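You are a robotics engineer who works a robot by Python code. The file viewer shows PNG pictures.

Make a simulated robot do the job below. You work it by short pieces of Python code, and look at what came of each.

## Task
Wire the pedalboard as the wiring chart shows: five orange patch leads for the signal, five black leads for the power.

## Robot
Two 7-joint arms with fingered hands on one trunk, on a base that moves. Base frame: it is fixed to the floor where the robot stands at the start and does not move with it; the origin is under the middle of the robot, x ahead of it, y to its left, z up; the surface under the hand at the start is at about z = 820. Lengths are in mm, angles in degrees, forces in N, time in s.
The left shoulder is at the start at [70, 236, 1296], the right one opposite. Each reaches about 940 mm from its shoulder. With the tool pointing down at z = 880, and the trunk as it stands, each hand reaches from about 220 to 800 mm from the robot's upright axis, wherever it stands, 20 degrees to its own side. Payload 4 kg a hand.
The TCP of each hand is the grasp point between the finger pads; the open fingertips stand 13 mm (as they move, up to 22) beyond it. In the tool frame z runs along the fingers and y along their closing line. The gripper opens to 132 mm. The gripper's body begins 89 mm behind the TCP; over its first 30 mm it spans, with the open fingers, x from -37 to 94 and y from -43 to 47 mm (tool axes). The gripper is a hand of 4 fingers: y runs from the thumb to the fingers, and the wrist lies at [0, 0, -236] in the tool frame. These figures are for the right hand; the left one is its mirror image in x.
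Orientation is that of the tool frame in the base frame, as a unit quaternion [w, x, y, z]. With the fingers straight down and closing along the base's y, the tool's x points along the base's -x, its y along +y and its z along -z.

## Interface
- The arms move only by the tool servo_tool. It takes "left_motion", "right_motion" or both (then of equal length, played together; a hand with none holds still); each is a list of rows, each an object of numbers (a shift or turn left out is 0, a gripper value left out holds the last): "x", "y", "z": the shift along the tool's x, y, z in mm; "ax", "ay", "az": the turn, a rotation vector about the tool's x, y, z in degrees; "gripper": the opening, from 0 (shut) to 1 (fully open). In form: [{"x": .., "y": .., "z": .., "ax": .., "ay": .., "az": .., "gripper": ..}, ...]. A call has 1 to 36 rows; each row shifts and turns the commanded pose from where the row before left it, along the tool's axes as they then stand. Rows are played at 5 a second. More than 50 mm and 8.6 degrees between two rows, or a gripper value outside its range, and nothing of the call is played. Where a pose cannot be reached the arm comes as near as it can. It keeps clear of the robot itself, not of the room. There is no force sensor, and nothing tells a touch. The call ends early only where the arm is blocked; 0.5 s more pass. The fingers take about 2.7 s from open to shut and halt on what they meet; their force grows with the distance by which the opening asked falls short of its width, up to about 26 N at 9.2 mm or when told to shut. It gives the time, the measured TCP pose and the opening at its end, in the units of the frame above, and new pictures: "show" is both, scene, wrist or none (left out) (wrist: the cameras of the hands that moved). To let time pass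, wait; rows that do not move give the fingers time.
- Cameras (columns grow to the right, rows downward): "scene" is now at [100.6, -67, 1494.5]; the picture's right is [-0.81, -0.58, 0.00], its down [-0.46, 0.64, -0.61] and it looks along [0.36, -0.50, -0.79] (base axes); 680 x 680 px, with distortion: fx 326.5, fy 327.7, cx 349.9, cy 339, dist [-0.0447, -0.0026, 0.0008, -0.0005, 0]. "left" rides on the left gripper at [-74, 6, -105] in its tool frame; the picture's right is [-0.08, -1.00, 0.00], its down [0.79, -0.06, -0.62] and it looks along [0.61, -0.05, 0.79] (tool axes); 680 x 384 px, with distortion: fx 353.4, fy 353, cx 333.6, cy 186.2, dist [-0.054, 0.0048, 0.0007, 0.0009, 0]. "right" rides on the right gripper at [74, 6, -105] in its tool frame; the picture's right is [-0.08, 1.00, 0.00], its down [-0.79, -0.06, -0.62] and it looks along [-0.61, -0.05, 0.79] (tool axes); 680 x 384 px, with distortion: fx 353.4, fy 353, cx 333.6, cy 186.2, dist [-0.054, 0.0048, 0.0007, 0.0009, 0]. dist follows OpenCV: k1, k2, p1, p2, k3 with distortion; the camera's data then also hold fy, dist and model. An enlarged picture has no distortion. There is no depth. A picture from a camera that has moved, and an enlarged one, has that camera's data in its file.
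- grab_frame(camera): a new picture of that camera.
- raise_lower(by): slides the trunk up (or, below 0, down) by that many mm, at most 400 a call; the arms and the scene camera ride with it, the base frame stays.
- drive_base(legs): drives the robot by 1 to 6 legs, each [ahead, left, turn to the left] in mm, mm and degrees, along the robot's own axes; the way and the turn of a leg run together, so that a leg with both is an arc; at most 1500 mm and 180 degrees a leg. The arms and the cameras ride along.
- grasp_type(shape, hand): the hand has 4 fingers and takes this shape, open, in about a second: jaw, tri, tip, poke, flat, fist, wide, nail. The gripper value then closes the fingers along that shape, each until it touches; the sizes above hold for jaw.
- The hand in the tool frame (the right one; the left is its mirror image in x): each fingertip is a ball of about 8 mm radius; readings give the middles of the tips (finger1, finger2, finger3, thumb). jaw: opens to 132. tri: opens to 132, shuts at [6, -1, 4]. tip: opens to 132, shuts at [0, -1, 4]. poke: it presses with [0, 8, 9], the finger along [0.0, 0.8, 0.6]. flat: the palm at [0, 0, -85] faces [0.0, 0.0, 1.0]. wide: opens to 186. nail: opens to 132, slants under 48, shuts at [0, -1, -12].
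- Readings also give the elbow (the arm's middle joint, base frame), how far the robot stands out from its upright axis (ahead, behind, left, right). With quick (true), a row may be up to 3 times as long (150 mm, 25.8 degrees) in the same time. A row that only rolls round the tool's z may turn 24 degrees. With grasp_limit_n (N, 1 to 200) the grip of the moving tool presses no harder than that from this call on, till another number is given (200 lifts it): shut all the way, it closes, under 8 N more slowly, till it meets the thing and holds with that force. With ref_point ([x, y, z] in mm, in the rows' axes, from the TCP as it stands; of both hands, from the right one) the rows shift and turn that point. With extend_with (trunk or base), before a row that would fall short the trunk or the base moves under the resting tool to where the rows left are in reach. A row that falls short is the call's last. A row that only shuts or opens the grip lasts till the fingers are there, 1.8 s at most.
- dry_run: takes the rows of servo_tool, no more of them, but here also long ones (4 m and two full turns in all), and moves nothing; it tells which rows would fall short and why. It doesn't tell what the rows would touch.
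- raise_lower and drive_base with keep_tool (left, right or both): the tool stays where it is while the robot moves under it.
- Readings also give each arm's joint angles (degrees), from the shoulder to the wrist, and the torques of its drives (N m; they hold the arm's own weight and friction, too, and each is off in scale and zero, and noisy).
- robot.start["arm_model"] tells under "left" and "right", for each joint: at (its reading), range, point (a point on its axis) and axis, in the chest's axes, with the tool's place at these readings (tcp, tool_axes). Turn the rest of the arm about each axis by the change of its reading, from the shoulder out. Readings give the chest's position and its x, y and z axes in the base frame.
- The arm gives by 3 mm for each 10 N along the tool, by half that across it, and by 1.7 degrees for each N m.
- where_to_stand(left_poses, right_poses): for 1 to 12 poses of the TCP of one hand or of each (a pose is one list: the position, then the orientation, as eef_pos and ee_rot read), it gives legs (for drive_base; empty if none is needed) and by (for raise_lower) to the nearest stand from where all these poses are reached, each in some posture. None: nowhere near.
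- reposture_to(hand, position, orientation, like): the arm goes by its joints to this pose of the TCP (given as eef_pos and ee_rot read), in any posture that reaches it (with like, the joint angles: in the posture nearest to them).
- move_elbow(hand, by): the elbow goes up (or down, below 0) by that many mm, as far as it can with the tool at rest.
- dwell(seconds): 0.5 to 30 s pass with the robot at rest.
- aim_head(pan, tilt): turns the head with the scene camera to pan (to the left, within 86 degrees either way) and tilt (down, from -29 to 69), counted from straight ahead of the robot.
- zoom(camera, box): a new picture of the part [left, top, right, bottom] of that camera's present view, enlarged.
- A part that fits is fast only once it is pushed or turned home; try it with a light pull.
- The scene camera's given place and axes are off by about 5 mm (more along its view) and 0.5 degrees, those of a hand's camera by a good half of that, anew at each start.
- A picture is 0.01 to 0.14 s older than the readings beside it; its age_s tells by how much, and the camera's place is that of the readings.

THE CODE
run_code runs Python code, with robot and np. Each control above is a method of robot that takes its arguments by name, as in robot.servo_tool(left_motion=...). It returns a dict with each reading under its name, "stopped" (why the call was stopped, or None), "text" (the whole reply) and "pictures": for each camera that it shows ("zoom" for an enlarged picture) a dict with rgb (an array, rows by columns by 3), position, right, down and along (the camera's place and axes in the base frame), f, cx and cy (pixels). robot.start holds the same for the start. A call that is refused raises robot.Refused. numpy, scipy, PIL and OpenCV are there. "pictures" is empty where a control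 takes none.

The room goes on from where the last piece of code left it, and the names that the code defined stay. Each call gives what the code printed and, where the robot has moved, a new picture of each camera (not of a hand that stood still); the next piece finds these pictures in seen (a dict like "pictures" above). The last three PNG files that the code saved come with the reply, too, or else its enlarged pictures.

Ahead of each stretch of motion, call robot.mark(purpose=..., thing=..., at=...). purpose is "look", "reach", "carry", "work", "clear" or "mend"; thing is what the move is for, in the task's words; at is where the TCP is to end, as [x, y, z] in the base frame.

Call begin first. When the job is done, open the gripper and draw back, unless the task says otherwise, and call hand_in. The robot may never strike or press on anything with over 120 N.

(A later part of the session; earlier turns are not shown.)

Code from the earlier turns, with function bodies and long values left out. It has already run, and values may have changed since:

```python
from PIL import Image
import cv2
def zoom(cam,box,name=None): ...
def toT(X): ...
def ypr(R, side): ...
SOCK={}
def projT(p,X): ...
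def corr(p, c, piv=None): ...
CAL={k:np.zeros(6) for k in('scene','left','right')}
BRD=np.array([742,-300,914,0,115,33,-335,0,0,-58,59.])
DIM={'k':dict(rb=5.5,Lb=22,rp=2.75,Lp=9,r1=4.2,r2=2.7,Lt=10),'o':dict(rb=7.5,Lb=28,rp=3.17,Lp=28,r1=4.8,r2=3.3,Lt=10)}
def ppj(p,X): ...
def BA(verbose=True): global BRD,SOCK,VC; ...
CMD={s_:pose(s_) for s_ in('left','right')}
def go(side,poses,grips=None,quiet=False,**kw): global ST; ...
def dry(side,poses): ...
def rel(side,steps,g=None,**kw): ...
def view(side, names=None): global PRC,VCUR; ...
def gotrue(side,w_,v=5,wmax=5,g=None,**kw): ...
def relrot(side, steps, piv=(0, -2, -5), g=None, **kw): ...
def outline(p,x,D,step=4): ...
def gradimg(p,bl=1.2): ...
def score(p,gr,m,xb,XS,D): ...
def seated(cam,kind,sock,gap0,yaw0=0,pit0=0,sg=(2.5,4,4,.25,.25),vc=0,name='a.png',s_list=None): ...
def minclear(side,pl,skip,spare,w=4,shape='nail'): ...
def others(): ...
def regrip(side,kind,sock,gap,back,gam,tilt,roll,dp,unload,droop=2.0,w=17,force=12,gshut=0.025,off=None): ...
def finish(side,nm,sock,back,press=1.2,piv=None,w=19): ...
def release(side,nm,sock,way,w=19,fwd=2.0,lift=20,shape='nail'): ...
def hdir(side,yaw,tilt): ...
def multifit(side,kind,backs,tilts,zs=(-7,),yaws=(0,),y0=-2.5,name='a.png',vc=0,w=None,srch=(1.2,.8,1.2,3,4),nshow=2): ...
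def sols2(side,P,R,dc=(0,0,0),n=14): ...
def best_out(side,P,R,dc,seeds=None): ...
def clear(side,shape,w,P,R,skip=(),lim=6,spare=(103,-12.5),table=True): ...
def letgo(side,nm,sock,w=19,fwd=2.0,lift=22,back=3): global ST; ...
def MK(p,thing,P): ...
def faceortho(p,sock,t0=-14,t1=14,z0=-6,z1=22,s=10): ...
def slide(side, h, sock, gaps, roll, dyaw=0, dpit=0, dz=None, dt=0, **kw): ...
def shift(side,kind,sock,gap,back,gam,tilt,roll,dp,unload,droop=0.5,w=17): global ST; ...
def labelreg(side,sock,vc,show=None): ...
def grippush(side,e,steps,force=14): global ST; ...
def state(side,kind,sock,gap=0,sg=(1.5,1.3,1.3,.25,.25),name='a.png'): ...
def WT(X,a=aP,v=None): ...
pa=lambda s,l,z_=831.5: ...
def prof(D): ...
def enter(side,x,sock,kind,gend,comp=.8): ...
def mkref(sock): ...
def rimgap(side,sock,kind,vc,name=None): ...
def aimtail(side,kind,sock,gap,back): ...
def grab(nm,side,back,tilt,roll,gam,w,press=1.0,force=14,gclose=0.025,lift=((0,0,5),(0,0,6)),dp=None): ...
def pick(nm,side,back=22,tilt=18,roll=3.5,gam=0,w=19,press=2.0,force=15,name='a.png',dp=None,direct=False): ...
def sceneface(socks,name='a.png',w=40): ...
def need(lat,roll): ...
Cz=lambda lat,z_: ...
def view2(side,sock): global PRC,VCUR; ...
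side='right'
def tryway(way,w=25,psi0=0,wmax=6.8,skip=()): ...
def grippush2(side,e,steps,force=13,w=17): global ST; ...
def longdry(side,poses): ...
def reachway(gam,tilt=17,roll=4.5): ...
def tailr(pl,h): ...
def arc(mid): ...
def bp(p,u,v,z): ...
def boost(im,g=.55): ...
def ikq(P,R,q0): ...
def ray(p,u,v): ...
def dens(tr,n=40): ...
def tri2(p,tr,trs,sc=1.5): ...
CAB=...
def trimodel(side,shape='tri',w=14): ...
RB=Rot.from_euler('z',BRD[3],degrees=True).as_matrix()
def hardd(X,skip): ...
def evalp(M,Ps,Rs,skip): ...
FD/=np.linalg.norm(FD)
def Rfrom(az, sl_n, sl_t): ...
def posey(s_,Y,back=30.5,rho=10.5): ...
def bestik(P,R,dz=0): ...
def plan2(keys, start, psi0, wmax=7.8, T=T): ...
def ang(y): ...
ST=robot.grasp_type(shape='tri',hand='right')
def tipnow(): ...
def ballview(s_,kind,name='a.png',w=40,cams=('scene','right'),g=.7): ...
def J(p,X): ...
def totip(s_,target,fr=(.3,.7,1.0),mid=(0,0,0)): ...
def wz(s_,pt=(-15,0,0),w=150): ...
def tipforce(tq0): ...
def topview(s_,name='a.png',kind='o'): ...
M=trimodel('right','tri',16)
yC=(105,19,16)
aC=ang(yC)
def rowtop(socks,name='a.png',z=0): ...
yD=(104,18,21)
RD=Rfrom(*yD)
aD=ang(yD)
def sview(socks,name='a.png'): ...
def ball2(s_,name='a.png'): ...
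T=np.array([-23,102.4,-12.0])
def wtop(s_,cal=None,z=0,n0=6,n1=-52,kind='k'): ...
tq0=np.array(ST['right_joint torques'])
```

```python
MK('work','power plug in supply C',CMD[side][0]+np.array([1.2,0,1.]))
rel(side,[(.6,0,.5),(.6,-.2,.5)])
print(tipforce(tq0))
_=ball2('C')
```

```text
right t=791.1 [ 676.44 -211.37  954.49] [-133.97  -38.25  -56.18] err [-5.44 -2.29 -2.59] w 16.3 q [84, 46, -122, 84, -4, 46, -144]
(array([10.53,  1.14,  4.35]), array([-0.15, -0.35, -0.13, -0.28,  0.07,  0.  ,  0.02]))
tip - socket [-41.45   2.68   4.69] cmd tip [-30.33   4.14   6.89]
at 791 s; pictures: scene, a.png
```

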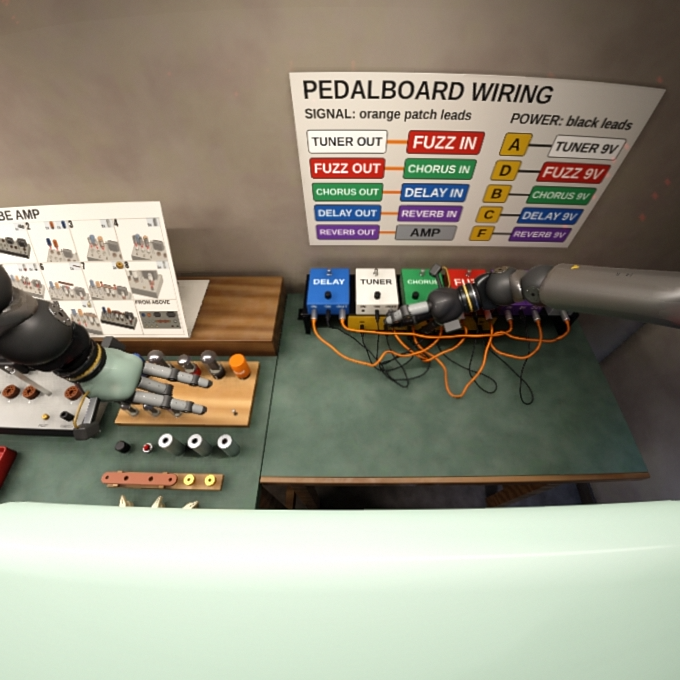

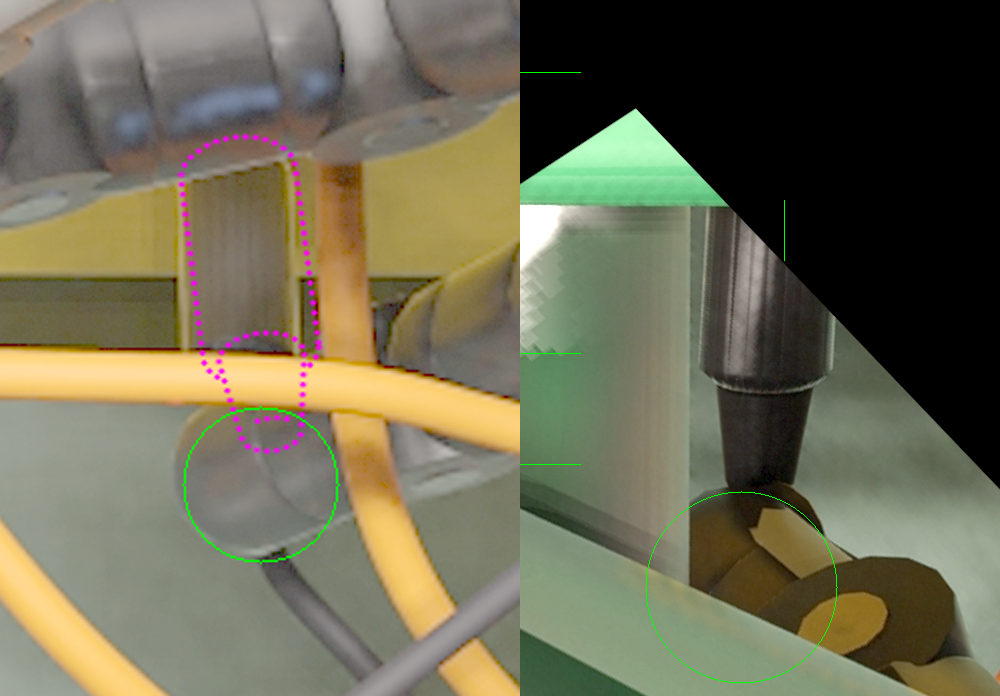

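```python
MK('work','power plug in supply C',CMD[side][0]+np.array([-3.0,-2,-1.6]))
rel(side,[(-1.2,-1.0,-.8),(-1.2,-.7,-.6)])
print(tipforce(tq0))
_=ball2('C')
```

```text
right t=791.6 [ 675.11 -212.93  954.91] [-133.25  -38.89  -56.11] err [-4.37 -2.15 -0.77] w 16.3 q [84, 46, -122, 85, -4, 46, -144]
(array([9.51, 0.65, 2.66]), array([ 0.77,  0.43, -0.58,  0.26, -0.01,  0.09, -0.04]))
tip - socket [-41.87   0.15   5.41] cmd tip [-32.72   2.42   5.49]
at 792 s; pictures: scene, a.png
```

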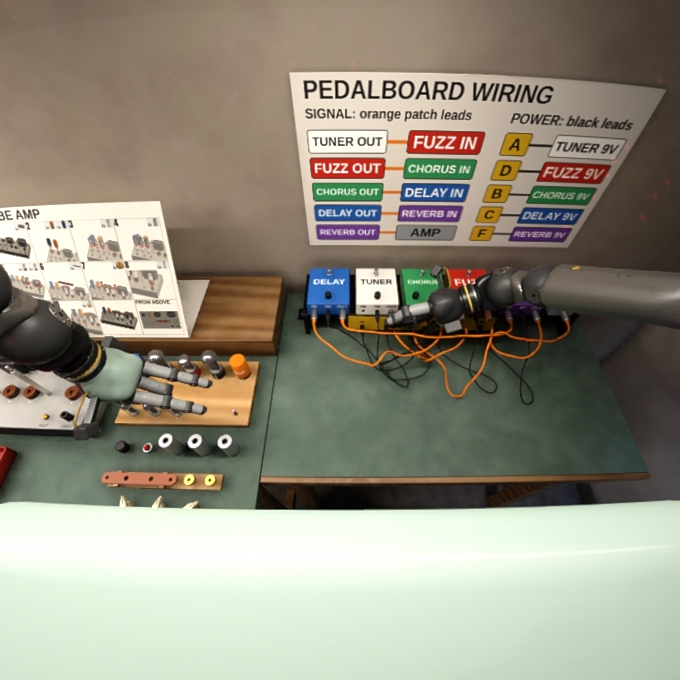

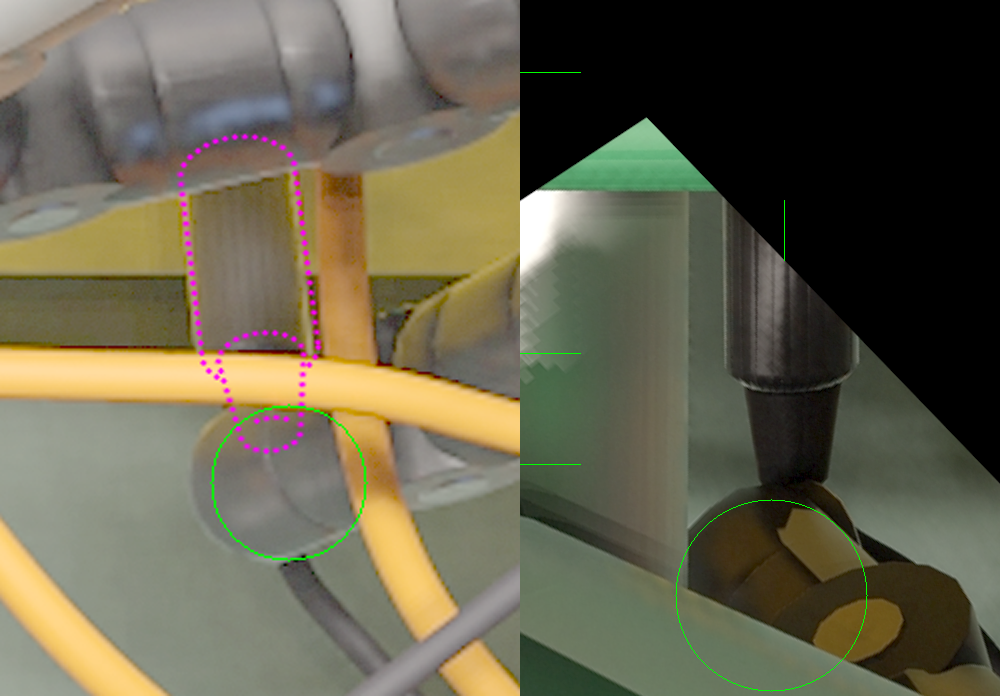

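```python
MK('clear','power plug in supply C',CMD[side][0]+np.array([-12,-.8,-2.]))
rel(side,[(-2.4,-.1,-.6),(-2.4,-.1,-.6)])
print(tipforce(tq0))
_=ball2('C')
```

```text
right t=792.3 [ 673.3  -213.04  953.73] [-132.06  -40.03  -55.6 ] err [-1.38 -2.06 -0.75] w 16.3 q [84, 47, -122, 85, -3, 45, -145]
(array([5.52, 0.88, 1.88]), array([ 0.49,  0.41, -0.19,  0.37,  0.  , -0.05, -0.01]))
tip - socket [-40.37   0.51   1.87] cmd tip [-37.51   2.19   4.29]
at 792 s; pictures: scene, a.png
```

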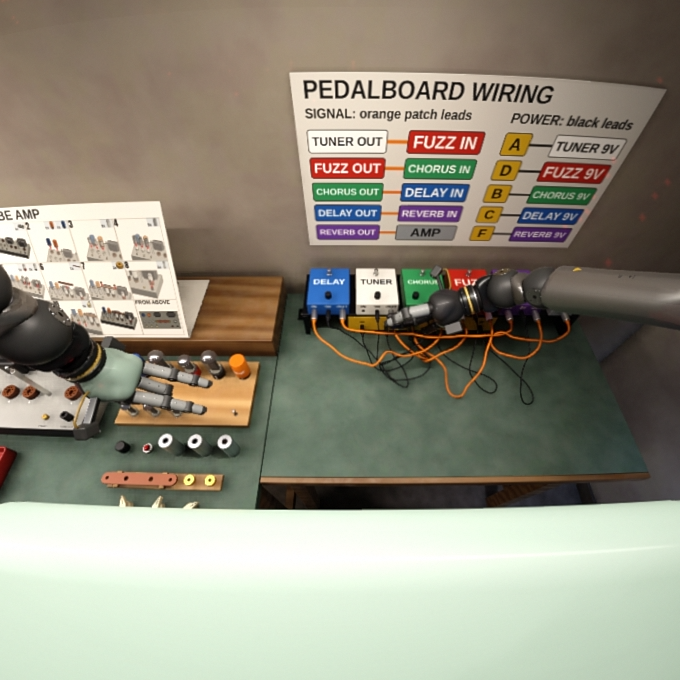

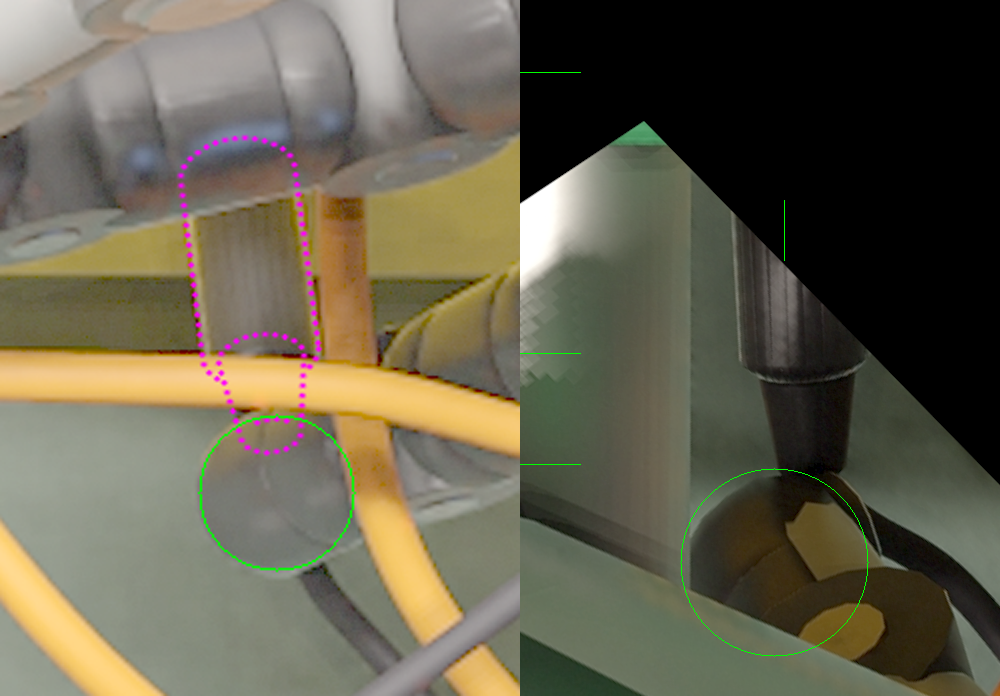

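```python
rel(side,[(-2.6,.1,-.5),(-2.8,0,-.4),(-3,0,0),(-2.0,0,0)])
print(tipforce(tq0))
_=ball2('C')
sview(['A','B','C','D'],'b.png')
```

```text
right t=793.6 [ 665.63 -212.59  953.04] [-130.59  -41.32  -54.73] err [ 1.34 -1.71 -0.54] w 16.3 q [85, 48, -123, 88, -3, 44, -147]
(array([-0.24,  2.  ,  3.82]), array([ 0.2 , -0.2 ,  0.16,  0.09,  0.03, -0.12,  0.03]))
tip - socket [-44.73  -3.03   1.61] cmd tip [-47.92   2.23   3.39]
at 794 s; pictures: scene, right, a.png, b.png
```

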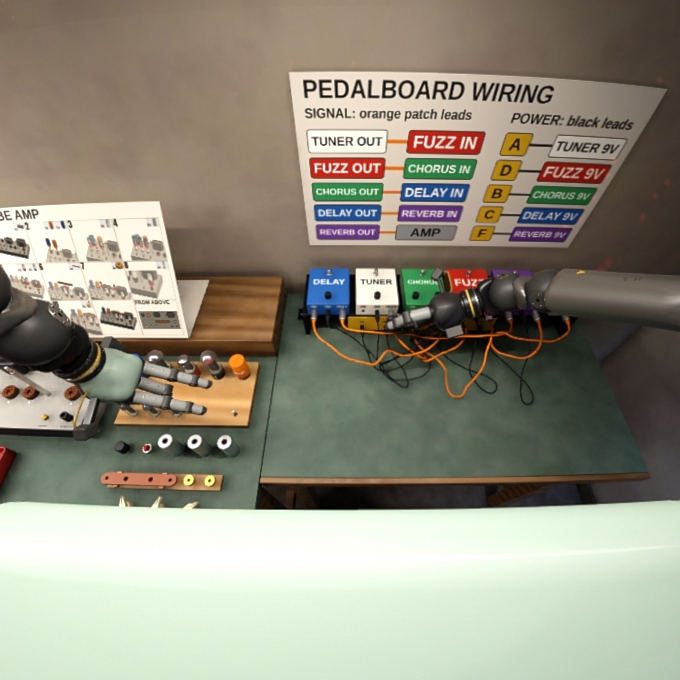

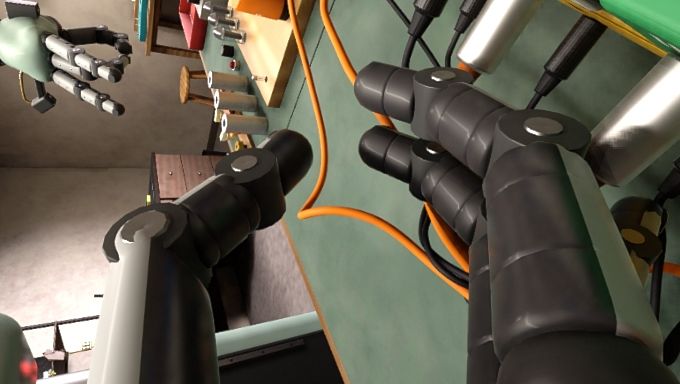

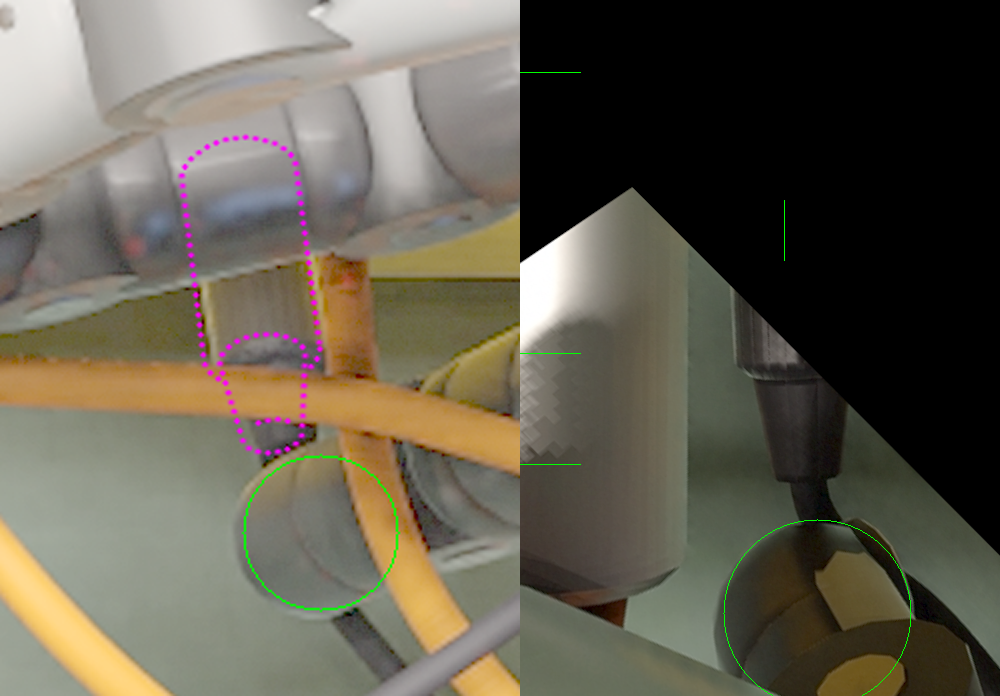

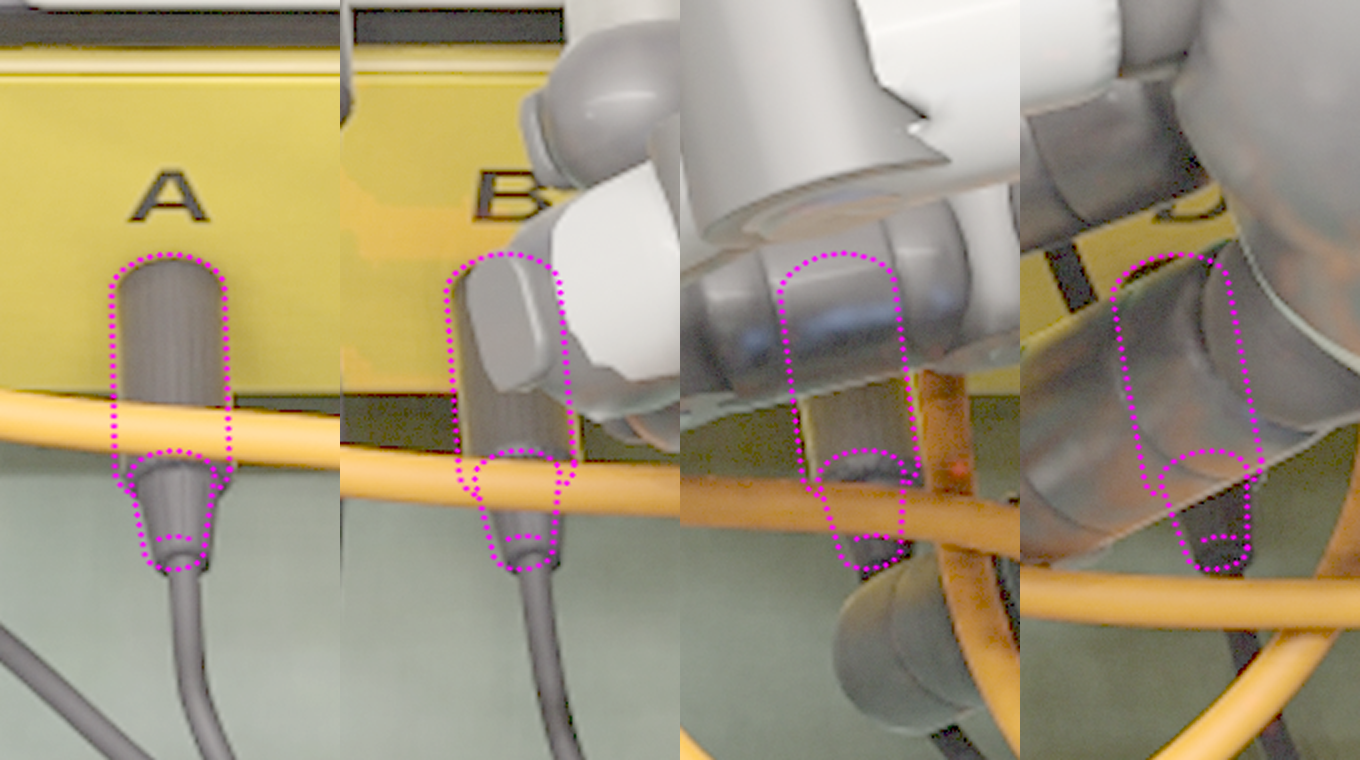

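```python
P0,R0=CMD[side];B0=P0+R0@T;d=R0@FD;print('B0',B0,'d',d,'aD',aD,ypr(R0,side))
for nm in ['M','MT','MTRI','M_','CT']:
    print(nm, nm in globals(), type(globals().get(nm)))
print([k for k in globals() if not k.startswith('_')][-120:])
```

```text
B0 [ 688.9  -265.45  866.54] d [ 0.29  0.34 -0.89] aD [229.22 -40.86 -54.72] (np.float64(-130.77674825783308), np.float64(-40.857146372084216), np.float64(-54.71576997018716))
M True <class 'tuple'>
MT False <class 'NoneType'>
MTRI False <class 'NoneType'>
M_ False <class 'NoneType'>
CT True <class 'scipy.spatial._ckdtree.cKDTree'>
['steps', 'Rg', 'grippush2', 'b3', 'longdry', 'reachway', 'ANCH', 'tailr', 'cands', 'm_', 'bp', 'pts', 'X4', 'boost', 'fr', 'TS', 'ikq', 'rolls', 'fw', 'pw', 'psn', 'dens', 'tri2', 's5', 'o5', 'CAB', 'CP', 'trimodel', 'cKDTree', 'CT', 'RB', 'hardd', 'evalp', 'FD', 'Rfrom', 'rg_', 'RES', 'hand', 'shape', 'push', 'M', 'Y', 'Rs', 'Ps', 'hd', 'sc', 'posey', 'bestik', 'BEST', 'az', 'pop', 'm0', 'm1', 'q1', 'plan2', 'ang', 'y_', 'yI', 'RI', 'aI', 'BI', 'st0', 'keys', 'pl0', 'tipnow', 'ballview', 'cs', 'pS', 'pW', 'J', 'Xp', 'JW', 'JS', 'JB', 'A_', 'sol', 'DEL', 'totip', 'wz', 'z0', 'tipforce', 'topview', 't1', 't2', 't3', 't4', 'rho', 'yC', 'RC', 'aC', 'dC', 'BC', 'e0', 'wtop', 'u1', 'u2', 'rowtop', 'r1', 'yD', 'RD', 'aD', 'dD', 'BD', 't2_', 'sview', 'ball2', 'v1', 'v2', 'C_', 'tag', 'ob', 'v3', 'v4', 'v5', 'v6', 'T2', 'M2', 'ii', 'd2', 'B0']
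at 794 s; pictures: none, as the robot has not moved
```

```python
a0=np.array(aD)
keys=[(B0-d*15+[1.0,-1.0,0],a0,6),(B0-d*45+[2,-1,0],a0,12),(B0-d*95+[2,-1,0],a0,22)]
pl=plan2(keys,CMD[side],229,T=T)
Ps=np.array([p for p,R in pl]);Rs=np.array([R for p,R in pl])
hd,sd=evalp(M,Ps,Rs,());print(len(pl),hd.round(1),sd.round(1))
print(dry(side,pl))
print(Ps[-1],Ps[-1]+Rs[-1]@T)
```

```text
9 [ 7.7 10.1 13.5 21.1 21.1 21.1 24.6 33.9 40.8] [-4.3 -4.1 -3.8 -3.5 -3.  -2.4  0.5 12.  20.9]
every row is in reach
[ 638.71 -244.46 1038.45] [ 663.32 -299.03  951.41]
at 794 s; pictures: scene
```

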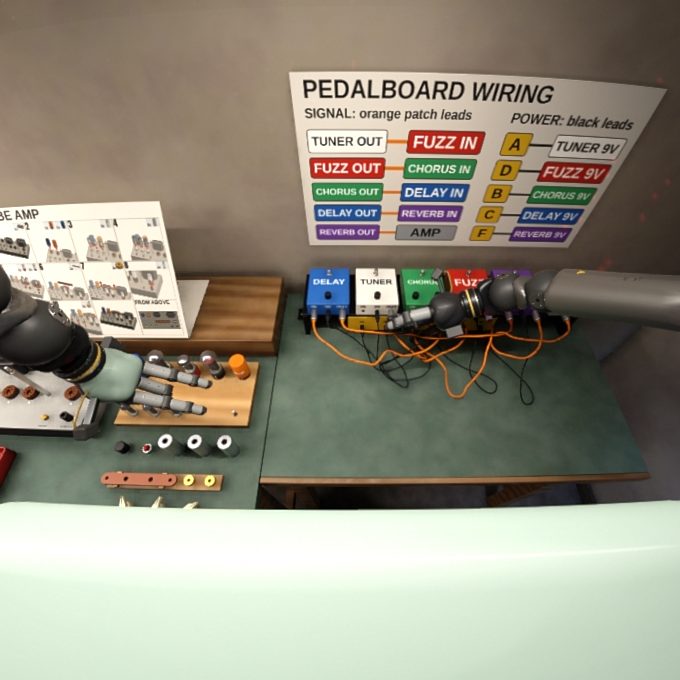

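```python
for dn in (2,4,6):
  for dt in (-3,-1,1,3):
    keys=[(B0-d*15+[dn*.7,dt*.7,0],a0,6),(B0-d*45+[dn,dt,0],a0,12),(B0-d*95+[dn,dt,0],a0,22)]
    pl=plan2(keys,CMD[side],229,T=T)
    Ps=np.array([p for p,R in pl]);Rs=np.array([R for p,R in pl])
    hd,sd=evalp(M,Ps,Rs,());print(dn,dt,hd.round(0),sd.round(1))
```

```text
2 -3 [ 8. 10. 13. 21. 22. 22. 24. 34. 41.] [-4.4 -4.3 -4.3 -4.3 -4.2 -4.   0.4 12.1 21.2]
2 -1 [ 8. 10. 13. 21. 21. 21. 25. 34. 41.] [-4.1 -3.7 -3.4 -3.1 -2.8 -2.4  0.4 12.  20.9]
2 1 [ 8. 10. 13. 20. 20. 20. 25. 34. 41.] [-3.8 -3.2 -2.7 -2.1 -1.6 -1.1  0.3 11.7 20.6]
2 3 [ 8. 10. 14. 19. 19. 19. 25. 34. 41.] [-3.5 -2.6 -1.8 -1.2 -0.8 -0.6  0.1 11.5 20.2]
4 -3 [ 7.  9. 12. 20. 20. 20. 22. 32. 39.] [-4.2 -3.9 -3.9 -3.9 -3.9 -3.8  1.  12.7 21.4]
4 -1 [ 7.  9. 12. 19. 19. 20. 23. 32. 39.] [-4.  -3.3 -2.7 -2.4 -2.2 -2.   2.2 12.5 21. ]
4 1 [ 7.  9. 12. 18. 19. 19. 23. 32. 39.] [-3.7 -2.7 -1.8 -0.9 -0.5 -0.1  2.3 12.3 20.7]
4 3 [ 7.  9. 13. 18. 18. 18. 23. 33. 39.] [-3.4 -2.2 -1.1 -0.1  0.2  0.5  2.1 12.1 20.4]
6 -3 [ 7.  9. 11. 19. 18. 18. 20. 30. 38.] [-4.2 -3.6 -3.7 -3.4 -3.4 -3.4  0.5 13.4 21.7]
6 -1 [ 7.  9. 11. 18. 18. 18. 21. 30. 37.] [-3.9 -2.9 -2.5 -2.  -1.8 -1.6  1.8 13.2 21.3]
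6 1 [ 7.  9. 11. 17. 17. 17. 21. 31. 37.] [-3.6 -2.3 -1.3 -0.5 -0.1  0.2  3.2 13.  21. ]
6 3 [ 7.  9. 14. 16. 16. 19. 30. 38.] [-3.2 -1.3  0.5  1.   1.3  3.  11.7 20.6]
at 794 s; pictures: none, as the robot has not moved
```

```python
off=np.array([5,2.5,0])
for endp,enda in [((520,-620,1000),(229,-41,-55)),((500,-640,1000),(215,-30,-45)),((480,-640,1000),(200,-20,-30)),((450,-680,1000),(229,-41,-55))]:
    keys=[(B0-d*15+off*.7,a0,6),(B0-d*45+off,a0,12),(B0-d*100+off,a0,22),(B0-d*150+off+[-25,-20,0],a0,35),(np.array(endp,float),np.array(enda,float),45)]
    pl=plan2(keys,CMD[side],229,T=T)
    Ps=np.array([p for p,R in pl]);Rs=np.array([R for p,R in pl])
    hd,sd=evalp(M,Ps,Rs,());print(len(pl),hd.round(0),sd.round(0));print(dry(side,pl))
    f=corr(robot.grab_frame(camera='scene')['pictures']['scene'],CAL['scene']+VC[('scene',2)])
    print('TCP',Ps[-1],'px',projT(f,Ps[-1]),'wrist',Ps[-1]+Rs[-1]@[0,0,-236],projT(f,Ps[-1]+Rs[-1]@[0,0,-236]))
print(toT(f['position']))
```

```text
18 [  7.   9.  13.  17.  17.  18.  26.  40.  67.  92. 112. 126. 140. 153. 164. 172. 172. 172.] [ -3.  -2.  -0.   1.   1.   2.   7.  23.  49.  74.  88. 102. 116. 130. 143. 163. 190. 205.]
right hand would fall short: row 14, 15, 16, 17, 18 (row 14: joint 3, 7 at its end (1 is at the shoulder); short by 5.0 mm and 0.0 degrees; another posture of the arm reaches the last pose; with extend_with the robot looks for a place from which the rows are in reach)
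TCP [ 495.96 -565.67 1087.34] px [[629.68 361.42]] wrist [ 504.49 -778.24 1189.5 ] [[793.57 319.19]]
18 [  7.   9.  14.  17.  17.  19.  29.  46.  74.  98. 117. 137. 149. 163. 172. 172. 172. 172.] [ -3.  -2.  -0.   1.   1.   2.  10.  29.  58.  79.  93. 109. 126. 141. 159. 184. 215. 225.]
right hand would fall short: row 14, 15, 16, 17, 18 (row 14: joint 7 at its end (1 is at the shoulder); short by 19.0 mm and 1.0 degrees; another posture of the arm reaches the last pose; with extend_with the robot looks for a place from which the rows are in reach)
TCP [ 480.15 -566.46 1073.19] px [[628.75 374.4 ]] wrist [ 466.38 -752.53 1217.71] [[814.94 328.63]]
18 [  7.  10.  14.  17.  17.  19.  30.  48.  77. 101. 120. 142. 156. 172. 172. 172. 172. 172.] [ -3.  -2.  -0.   1.   1.   3.  11.  31.  60.  81.  96. 114. 132. 149. 170. 197. 206. 211.]
every row is in reach
TCP [ 473.25 -546.27 1048.25] px [[609.27 385.54]] wrist [ 435.33 -678.07 1240.3 ] [[808.3  337.77]]
19 [  7.  10.  14.  17.  17.  20.  30.  49.  78. 102. 122. 145. 161. 172. 172. 172. 172. 172. 172.] [ -3.  -2.  -0.   1.   1.   3.  12.  32.  61.  82.  98. 117. 137. 156. 178. 206. 239. 274. 292.]
right hand would fall short: row 14, 15, 16, 17, 18, 19 (row 14: joint 7 at its end (1 is at the shoulder); short by 39.0 mm and 0.0 degrees; another posture of the arm reaches the last pose; with extend_with the robot looks for a place from which the rows are in reach)
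TCP [ 425.96 -625.67 1087.34] px [[686.38 400.88]] wrist [ 434.49 -838.24 1189.5 ] [[843.92 358.44]]
[ 238.85 -114.93 1521.03]
at 794 s; pictures: scene
```

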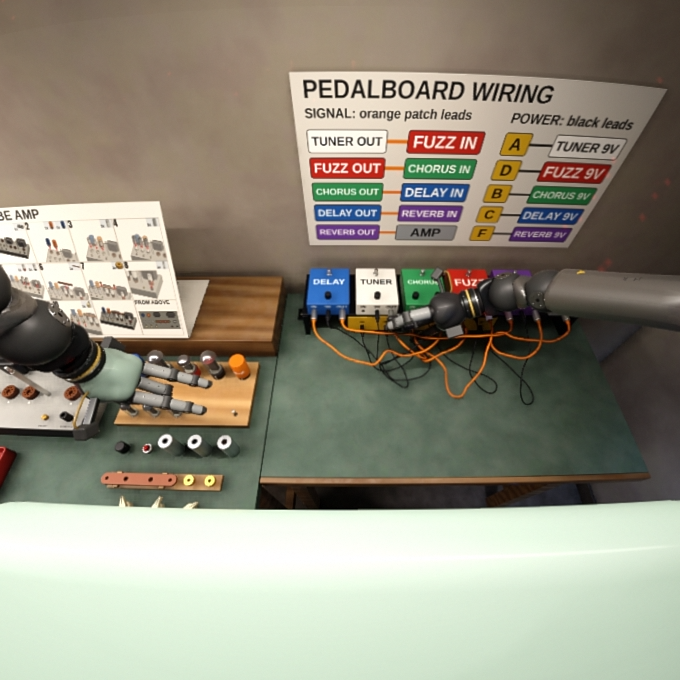

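```python
keys=[(B0-d*15+off*.7,a0,6),(B0-d*45+off,a0,12),(B0-d*100+off,a0,22),(B0-d*150+off+[-25,-20,0],a0,35),(np.array((480,-640,1000.)),np.array((200,-20,-30.)),45)]
pl=plan2(keys,CMD[side],229,T=T)
MK('clear','power plug in supply C',pl[-1][0])
g0=16/132
grips=[None]*10+list(np.linspace(g0,.8,len(pl)-9)[1:])
print(ST['right_gripper'] if 'right_gripper' in ST else [k for k in ST.keys()])
```

```text
['stopped', 'text', 'clock', 'left_eef_pos', 'left_ee_rot', 'left_gripper_width', 'left_shape', 'left_fingertips', 'left_joint angles', 'left_joint torques', 'left_elbow', 'right_eef_pos', 'right_ee_rot', 'right_gripper_width', 'right_shape', 'right_fingertips', 'right_joint angles', 'right_joint torques', 'right_elbow', "right joints allow a turn about the tool's z of", 'trunk travel left (down, up)', 'robot x, y, heading', 'stands out', 'chest position', 'chest axes', 'head pan, tilt', 'pictures']
at 794 s; pictures: none, as the robot has not moved
```

```python
go(side,pl,grips)
print(ST['right_elbow'],ST['right_gripper_width'])
sview(['A','B','C','D'],'b.png')
sview(['C','D','F'],'c.png')
Image.fromarray(zoom('scene',[295,235,595,425])['rgb']).save('a.png')
```

```text
right t=798.7 [ 473.44 -549.03 1047.01] [-160.23  -19.9   -30.36] err [ 0.19 -2.76 -1.24] w 101.2 q [31, 113, -52, 116, -43, 40, -172]
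[-131.4, -682.7, 1421.3] 101.2
at 799 s; pictures: scene, right, b.png, c.png, a.png
```

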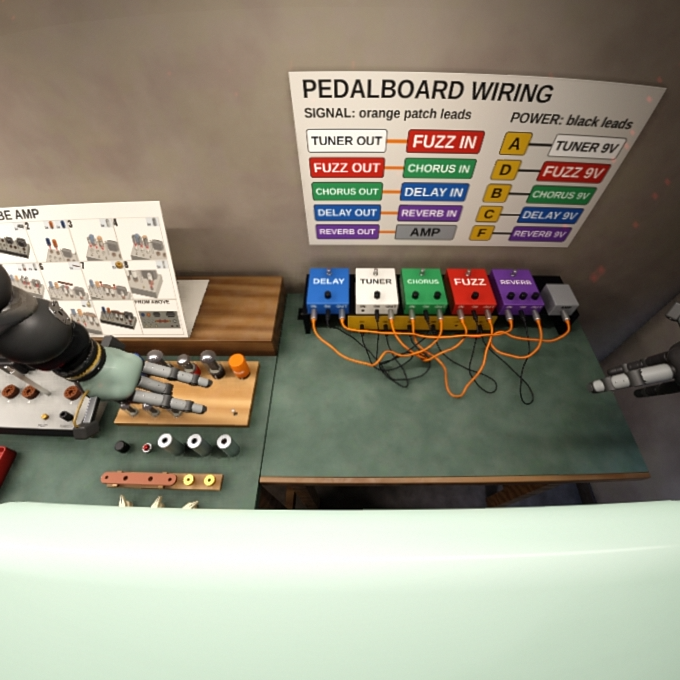

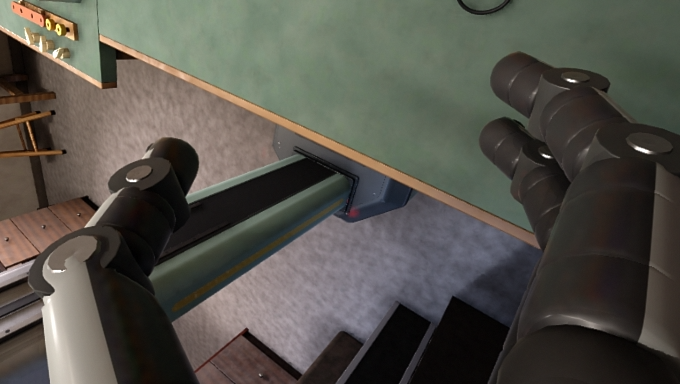

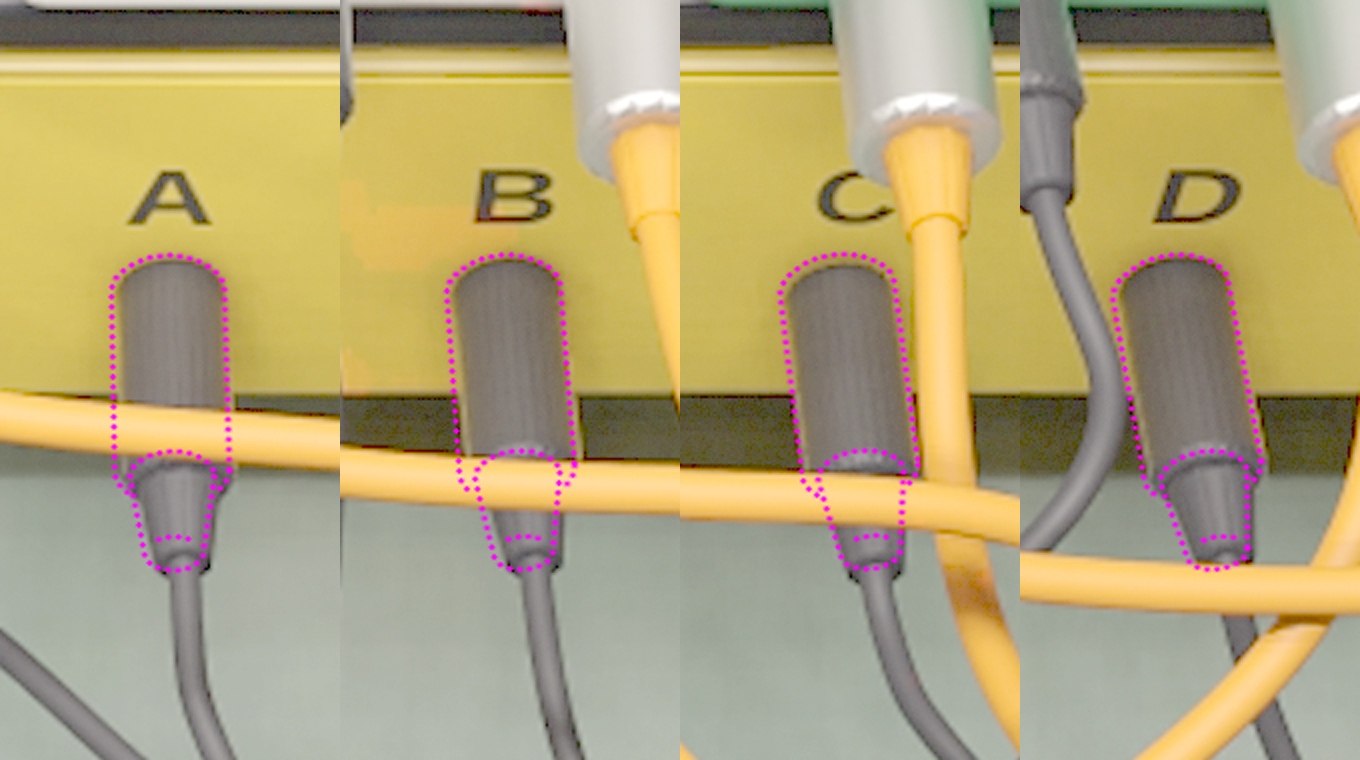

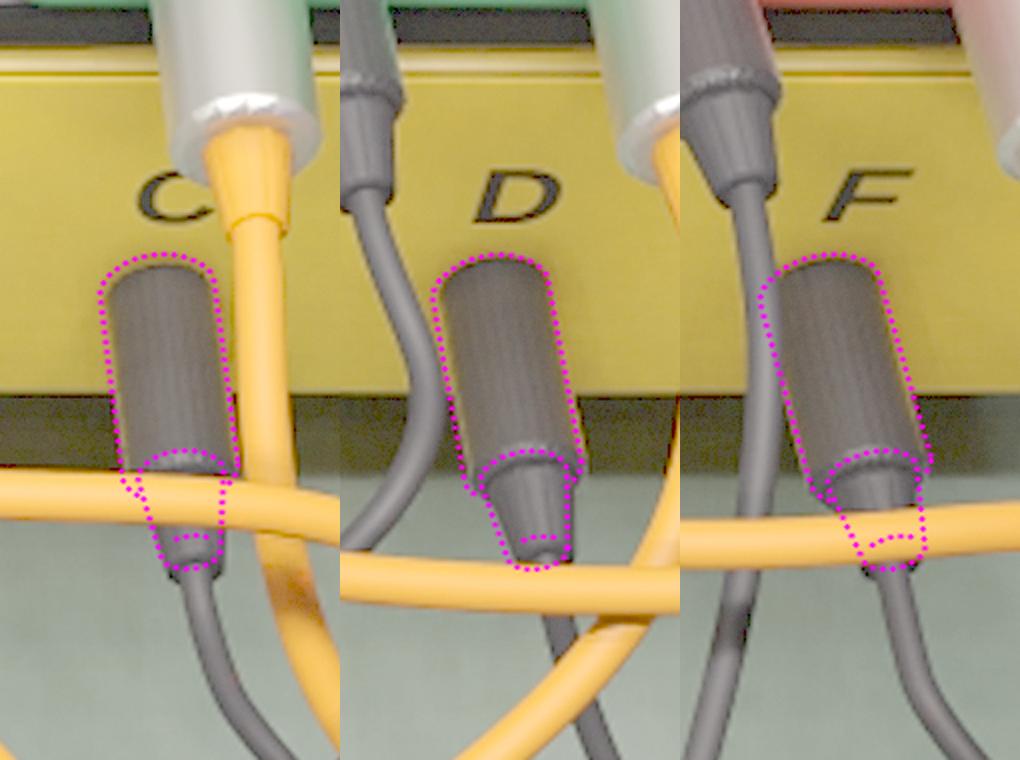

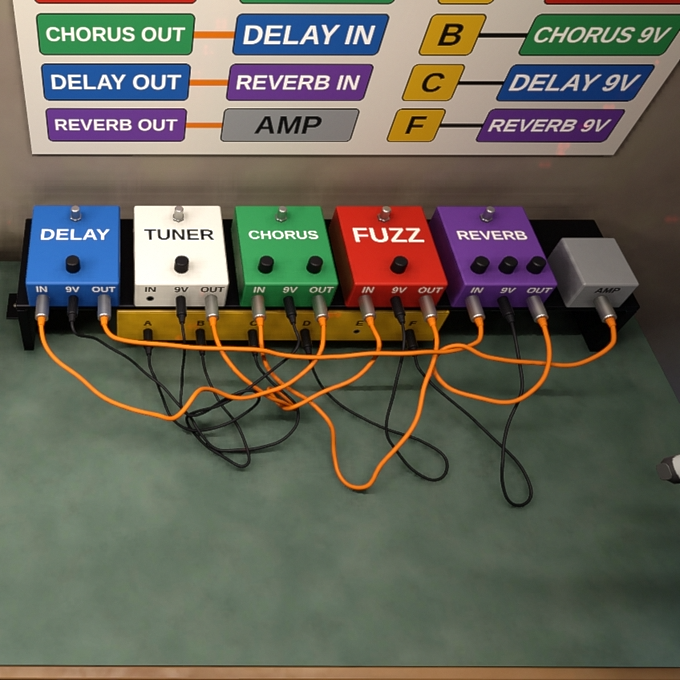

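```python
print(DIM, BRD, {k:np.round(v,1) for k,v in SOCK.items()})
print({k:len(v) for k,v in CAB.items()} if isinstance(CAB,dict) else type(CAB))
print('RD.T n',RD.T@[1,0,0],'FD',FD,'yC',yC,'aC',aC,'yD',yD)
pL=robot.grab_frame(camera='left')['pictures']['left'];Image.fromarray(pL['rgb']).save('a.png');print(projT(corr(pL,CAL['left']),SOCK['C']))
```

```text
{'k': {'rb': 5.615499999999999, 'Lb': 23.482999999999997, 'rp': 2.8077499999999995, 'Lp': 9.189, 'r1': np.float64(4.128382891517444), 'r2': np.float64(2.8519148568484334), 'Lt': np.float64(9.221048611603496)}, 'o': {'rb': 7.0, 'Lb': 28.1, 'rp': 3.16, 'Lp': 29.4, 'r1': 4.07, 'r2': 3.02, 'Lt': 9.0, 'c': 0.7, 'tip': (2.7, 1.6)}} [ 736.61 -297.97  921.15   -0.36] {'delay_in': array([738.3, -33. , 921.2]), 'delay_9v': array([738.1, -66. , 921.2]), 'delay_out': array([737.9, -99. , 921.2]), 'tuner_in': array([ 737.5, -149. ,  921.2]), 'tuner_9v': array([ 737.3, -182. ,  921.2]), 'tuner_out': array([ 737.1, -215. ,  921.2]), 'chorus_in': array([ 736.8, -265. ,  921.2]), 'chorus_9v': array([ 736.6, -298. ,  921.2]), 'chorus_out': array([ 736.4, -331. ,  921.2]), 'fuzz_in': array([ 736.1, -381. ,  921.2]), 'fuzz_9v': array([ 735.9, -414. ,  921.2]), 'fuzz_out': array([ 735.7, -447. ,  921.2]), 'reverb_in': array([ 735.4, -497. ,  921.2]), 'reverb_9v': array([ 735.2, -530. ,  921.2]), 'reverb_out': array([ 735. , -563. ,  921.2]), 'amp': array([ 734.5, -636. ,  921.2]), 'A': array([ 737.5, -148. ,  863.2]), 'B': array([ 737.2, -208. ,  863.2]), 'C': array([ 736.8, -268. ,  863.2]), 'D': array([ 736.4, -328. ,  863.2]), 'E': array([ 736. , -388. ,  863.2]), 'F': array([ 735.7, -448. ,  863.2])}
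{'o5': 14, 'o1a': 9, 'k3b': 5, 'o2b': 6, 'o3b': 6, 'o3a': 5, 'k4b': 4, 'o2a': 4, 'o4': 5, 'k2b': 3}
RD.T n [ 0.9   0.44 -0.04] FD [0.   0.73 0.69] yC (105, 19, 16) aC [224.65 -36.39 -50.57] yD (104, 18, 21)
[[-63.76 211.99]]
at 799 s; pictures: a.png
```

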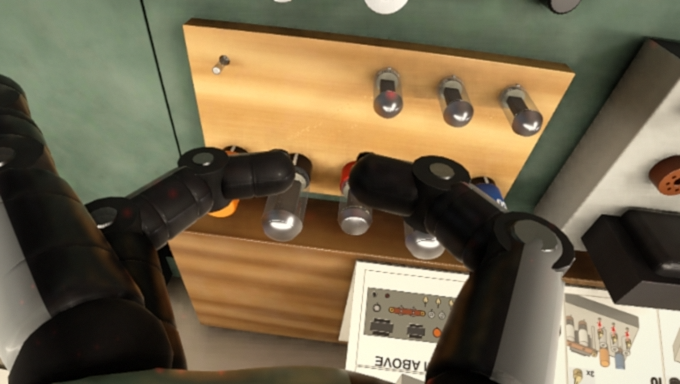

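```python
from scipy.ndimage import map_coordinates
def avgz(s_,w=14,back=14,N=6):
    f=corr(robot.grab_frame(camera='scene')['pictures']['scene'],CAL['scene']+VC[('scene',2)]);u,v=projT(f,SOCK[s_]-[back,0,0])[0]
    ps=[zoom('scene',[u-w,v-w,u+w,v+w]) for _ in range(N)];p=corr(ps[0],CAL['scene']+VC[('scene',2)]);p['f_rgb']=np.mean([q['rgb'] for q in ps],0);return p
def unroll(p,s_,r,ns,th):
    o=toT(p['position']);v=(o-SOCK[s_])@RB;t0=np.arctan2(v[1],v[2])
    TH,NN=np.meshgrid(np.radians(th)+t0,ns);X=SOCK[s_]+np.stack([NN,r*np.sin(TH),r*np.cos(TH)],-1)@RB.T;U=ppj(p,X)
    return np.stack([map_coordinates(p['f_rgb'][...,c],[U[...,1],U[...,0]],order=1) for c in range(3)],-1)
def rimn(p,s_,r=5.615):
    ns=np.arange(4,-5,-.05);im=unroll(p,s_,r,ns,np.arange(-35,36,5.)).sum(-1).mean(1);g=np.convolve(np.gradient(im),np.ones(7)/7,'same');k=np.argmin(g[8:-8])+8;w=np.clip(-g[k-12:k+13],0,None)**2
    return (ns[k-12:k+13]*w).sum()/w.sum()
ims=[];PZ={}
for s_ in 'ABCDF':
    p=avgz(s_);PZ[s_]=p;print(s_,'rim at n=%.2f'%rimn(p,s_))
    ns=np.arange(5,-42,-1/16);im=unroll(p,s_,5.615,ns,np.arange(-70,70,.7));im=(255*(im/im.max())**.55).astype(np.uint8).copy()
    for n_ in (0,-23.5):cv2.line(im,(0,int((5-n_)*16)),(30,int((5-n_)*16)),(0,255,0),1)
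    ims.append(im)
Image.fromarray(np.hstack(ims)).save('a.png')
```

```text
A rim at n=-0.38
B rim at n=-0.37
C rim at n=-1.13
D rim at n=-0.22
F rim at n=-0.34
at 799 s; pictures: a.png
```

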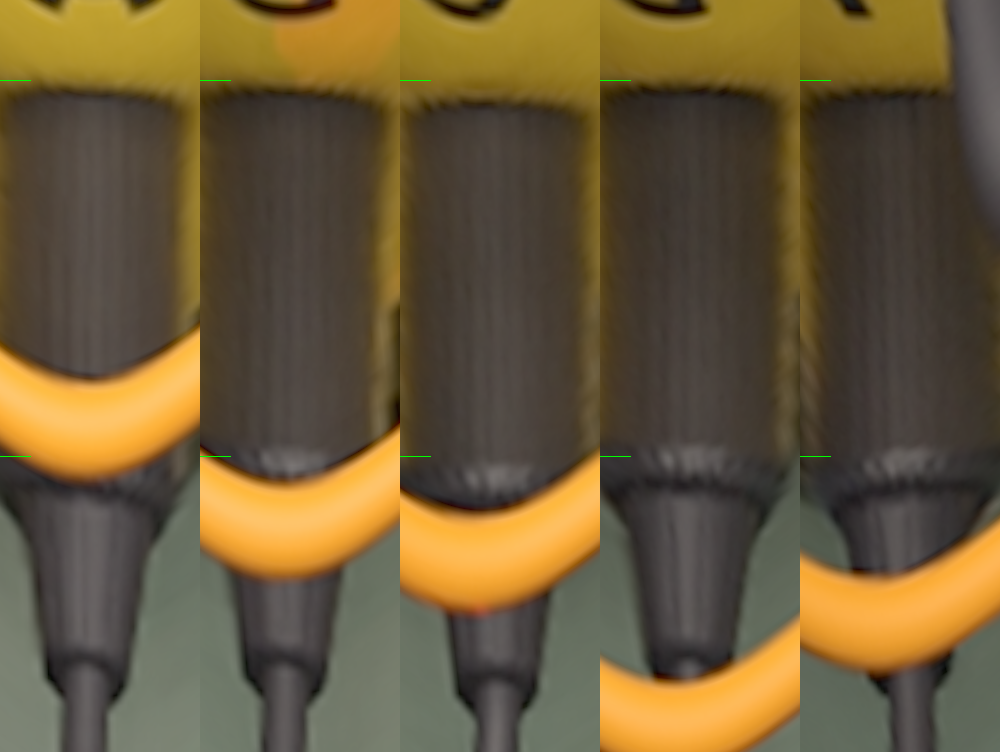

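```python
def rimn2(p,s_,r):
    ns=np.arange(3.0,-4,-.05);im=unroll(p,s_,r,ns,np.arange(-30,31,5.)).mean(1);g=np.linalg.norm(np.gradient(im,axis=0),axis=1);g=np.convolve(g,np.ones(7)/7,'same');k=np.argmax(g[13:-13])+13;w=g[k-12:k+13]**2
    return (ns[k-12:k+13]*w).sum()/w.sum()
for grp,kind,name in ((['delay_9v','tuner_9v','chorus_9v','fuzz_9v','reverb_9v'],'k','a.png'),(['delay_in','delay_out','tuner_out','chorus_in','chorus_out'],'o','b.png'),(['fuzz_in','fuzz_out','reverb_in','reverb_out','amp'],'o','c.png')):
    ims=[];r=DIM[kind]['rb']
    for s_ in grp:
        p=avgz(s_,w=15,back=16);PZ[s_]=p;print(s_,'rim at n=%.2f'%rimn2(p,s_,r))
        ns=np.arange(5,-45,-1/16);im=unroll(p,s_,r,ns,np.arange(-70,70,.7));im=(255*(im/im.max())**.65).astype(np.uint8).copy()
        for n_ in (0,-DIM[kind]['Lb']):cv2.line(im,(0,int((5-n_)*16)),(30,int((5-n_)*16)),(0,255,0),1)
        ims.append(im)
    Image.fromarray(np.hstack(ims)).save(name)
```

```text
delay_9v rim at n=0.02
tuner_9v rim at n=-0.20
chorus_9v rim at n=-0.64
fuzz_9v rim at n=-0.16
reverb_9v rim at n=0.04
delay_in rim at n=-0.77
delay_out rim at n=-0.59
tuner_out rim at n=-0.14
chorus_in rim at n=-1.06
chorus_out rim at n=-0.76
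fuzz_in rim at n=-0.40
fuzz_out rim at n=-0.68
reverb_in rim at n=-0.58
reverb_out rim at n=-0.75
amp rim at n=-0.66
at 799 s; pictures: a.png, b.png, c.png
```

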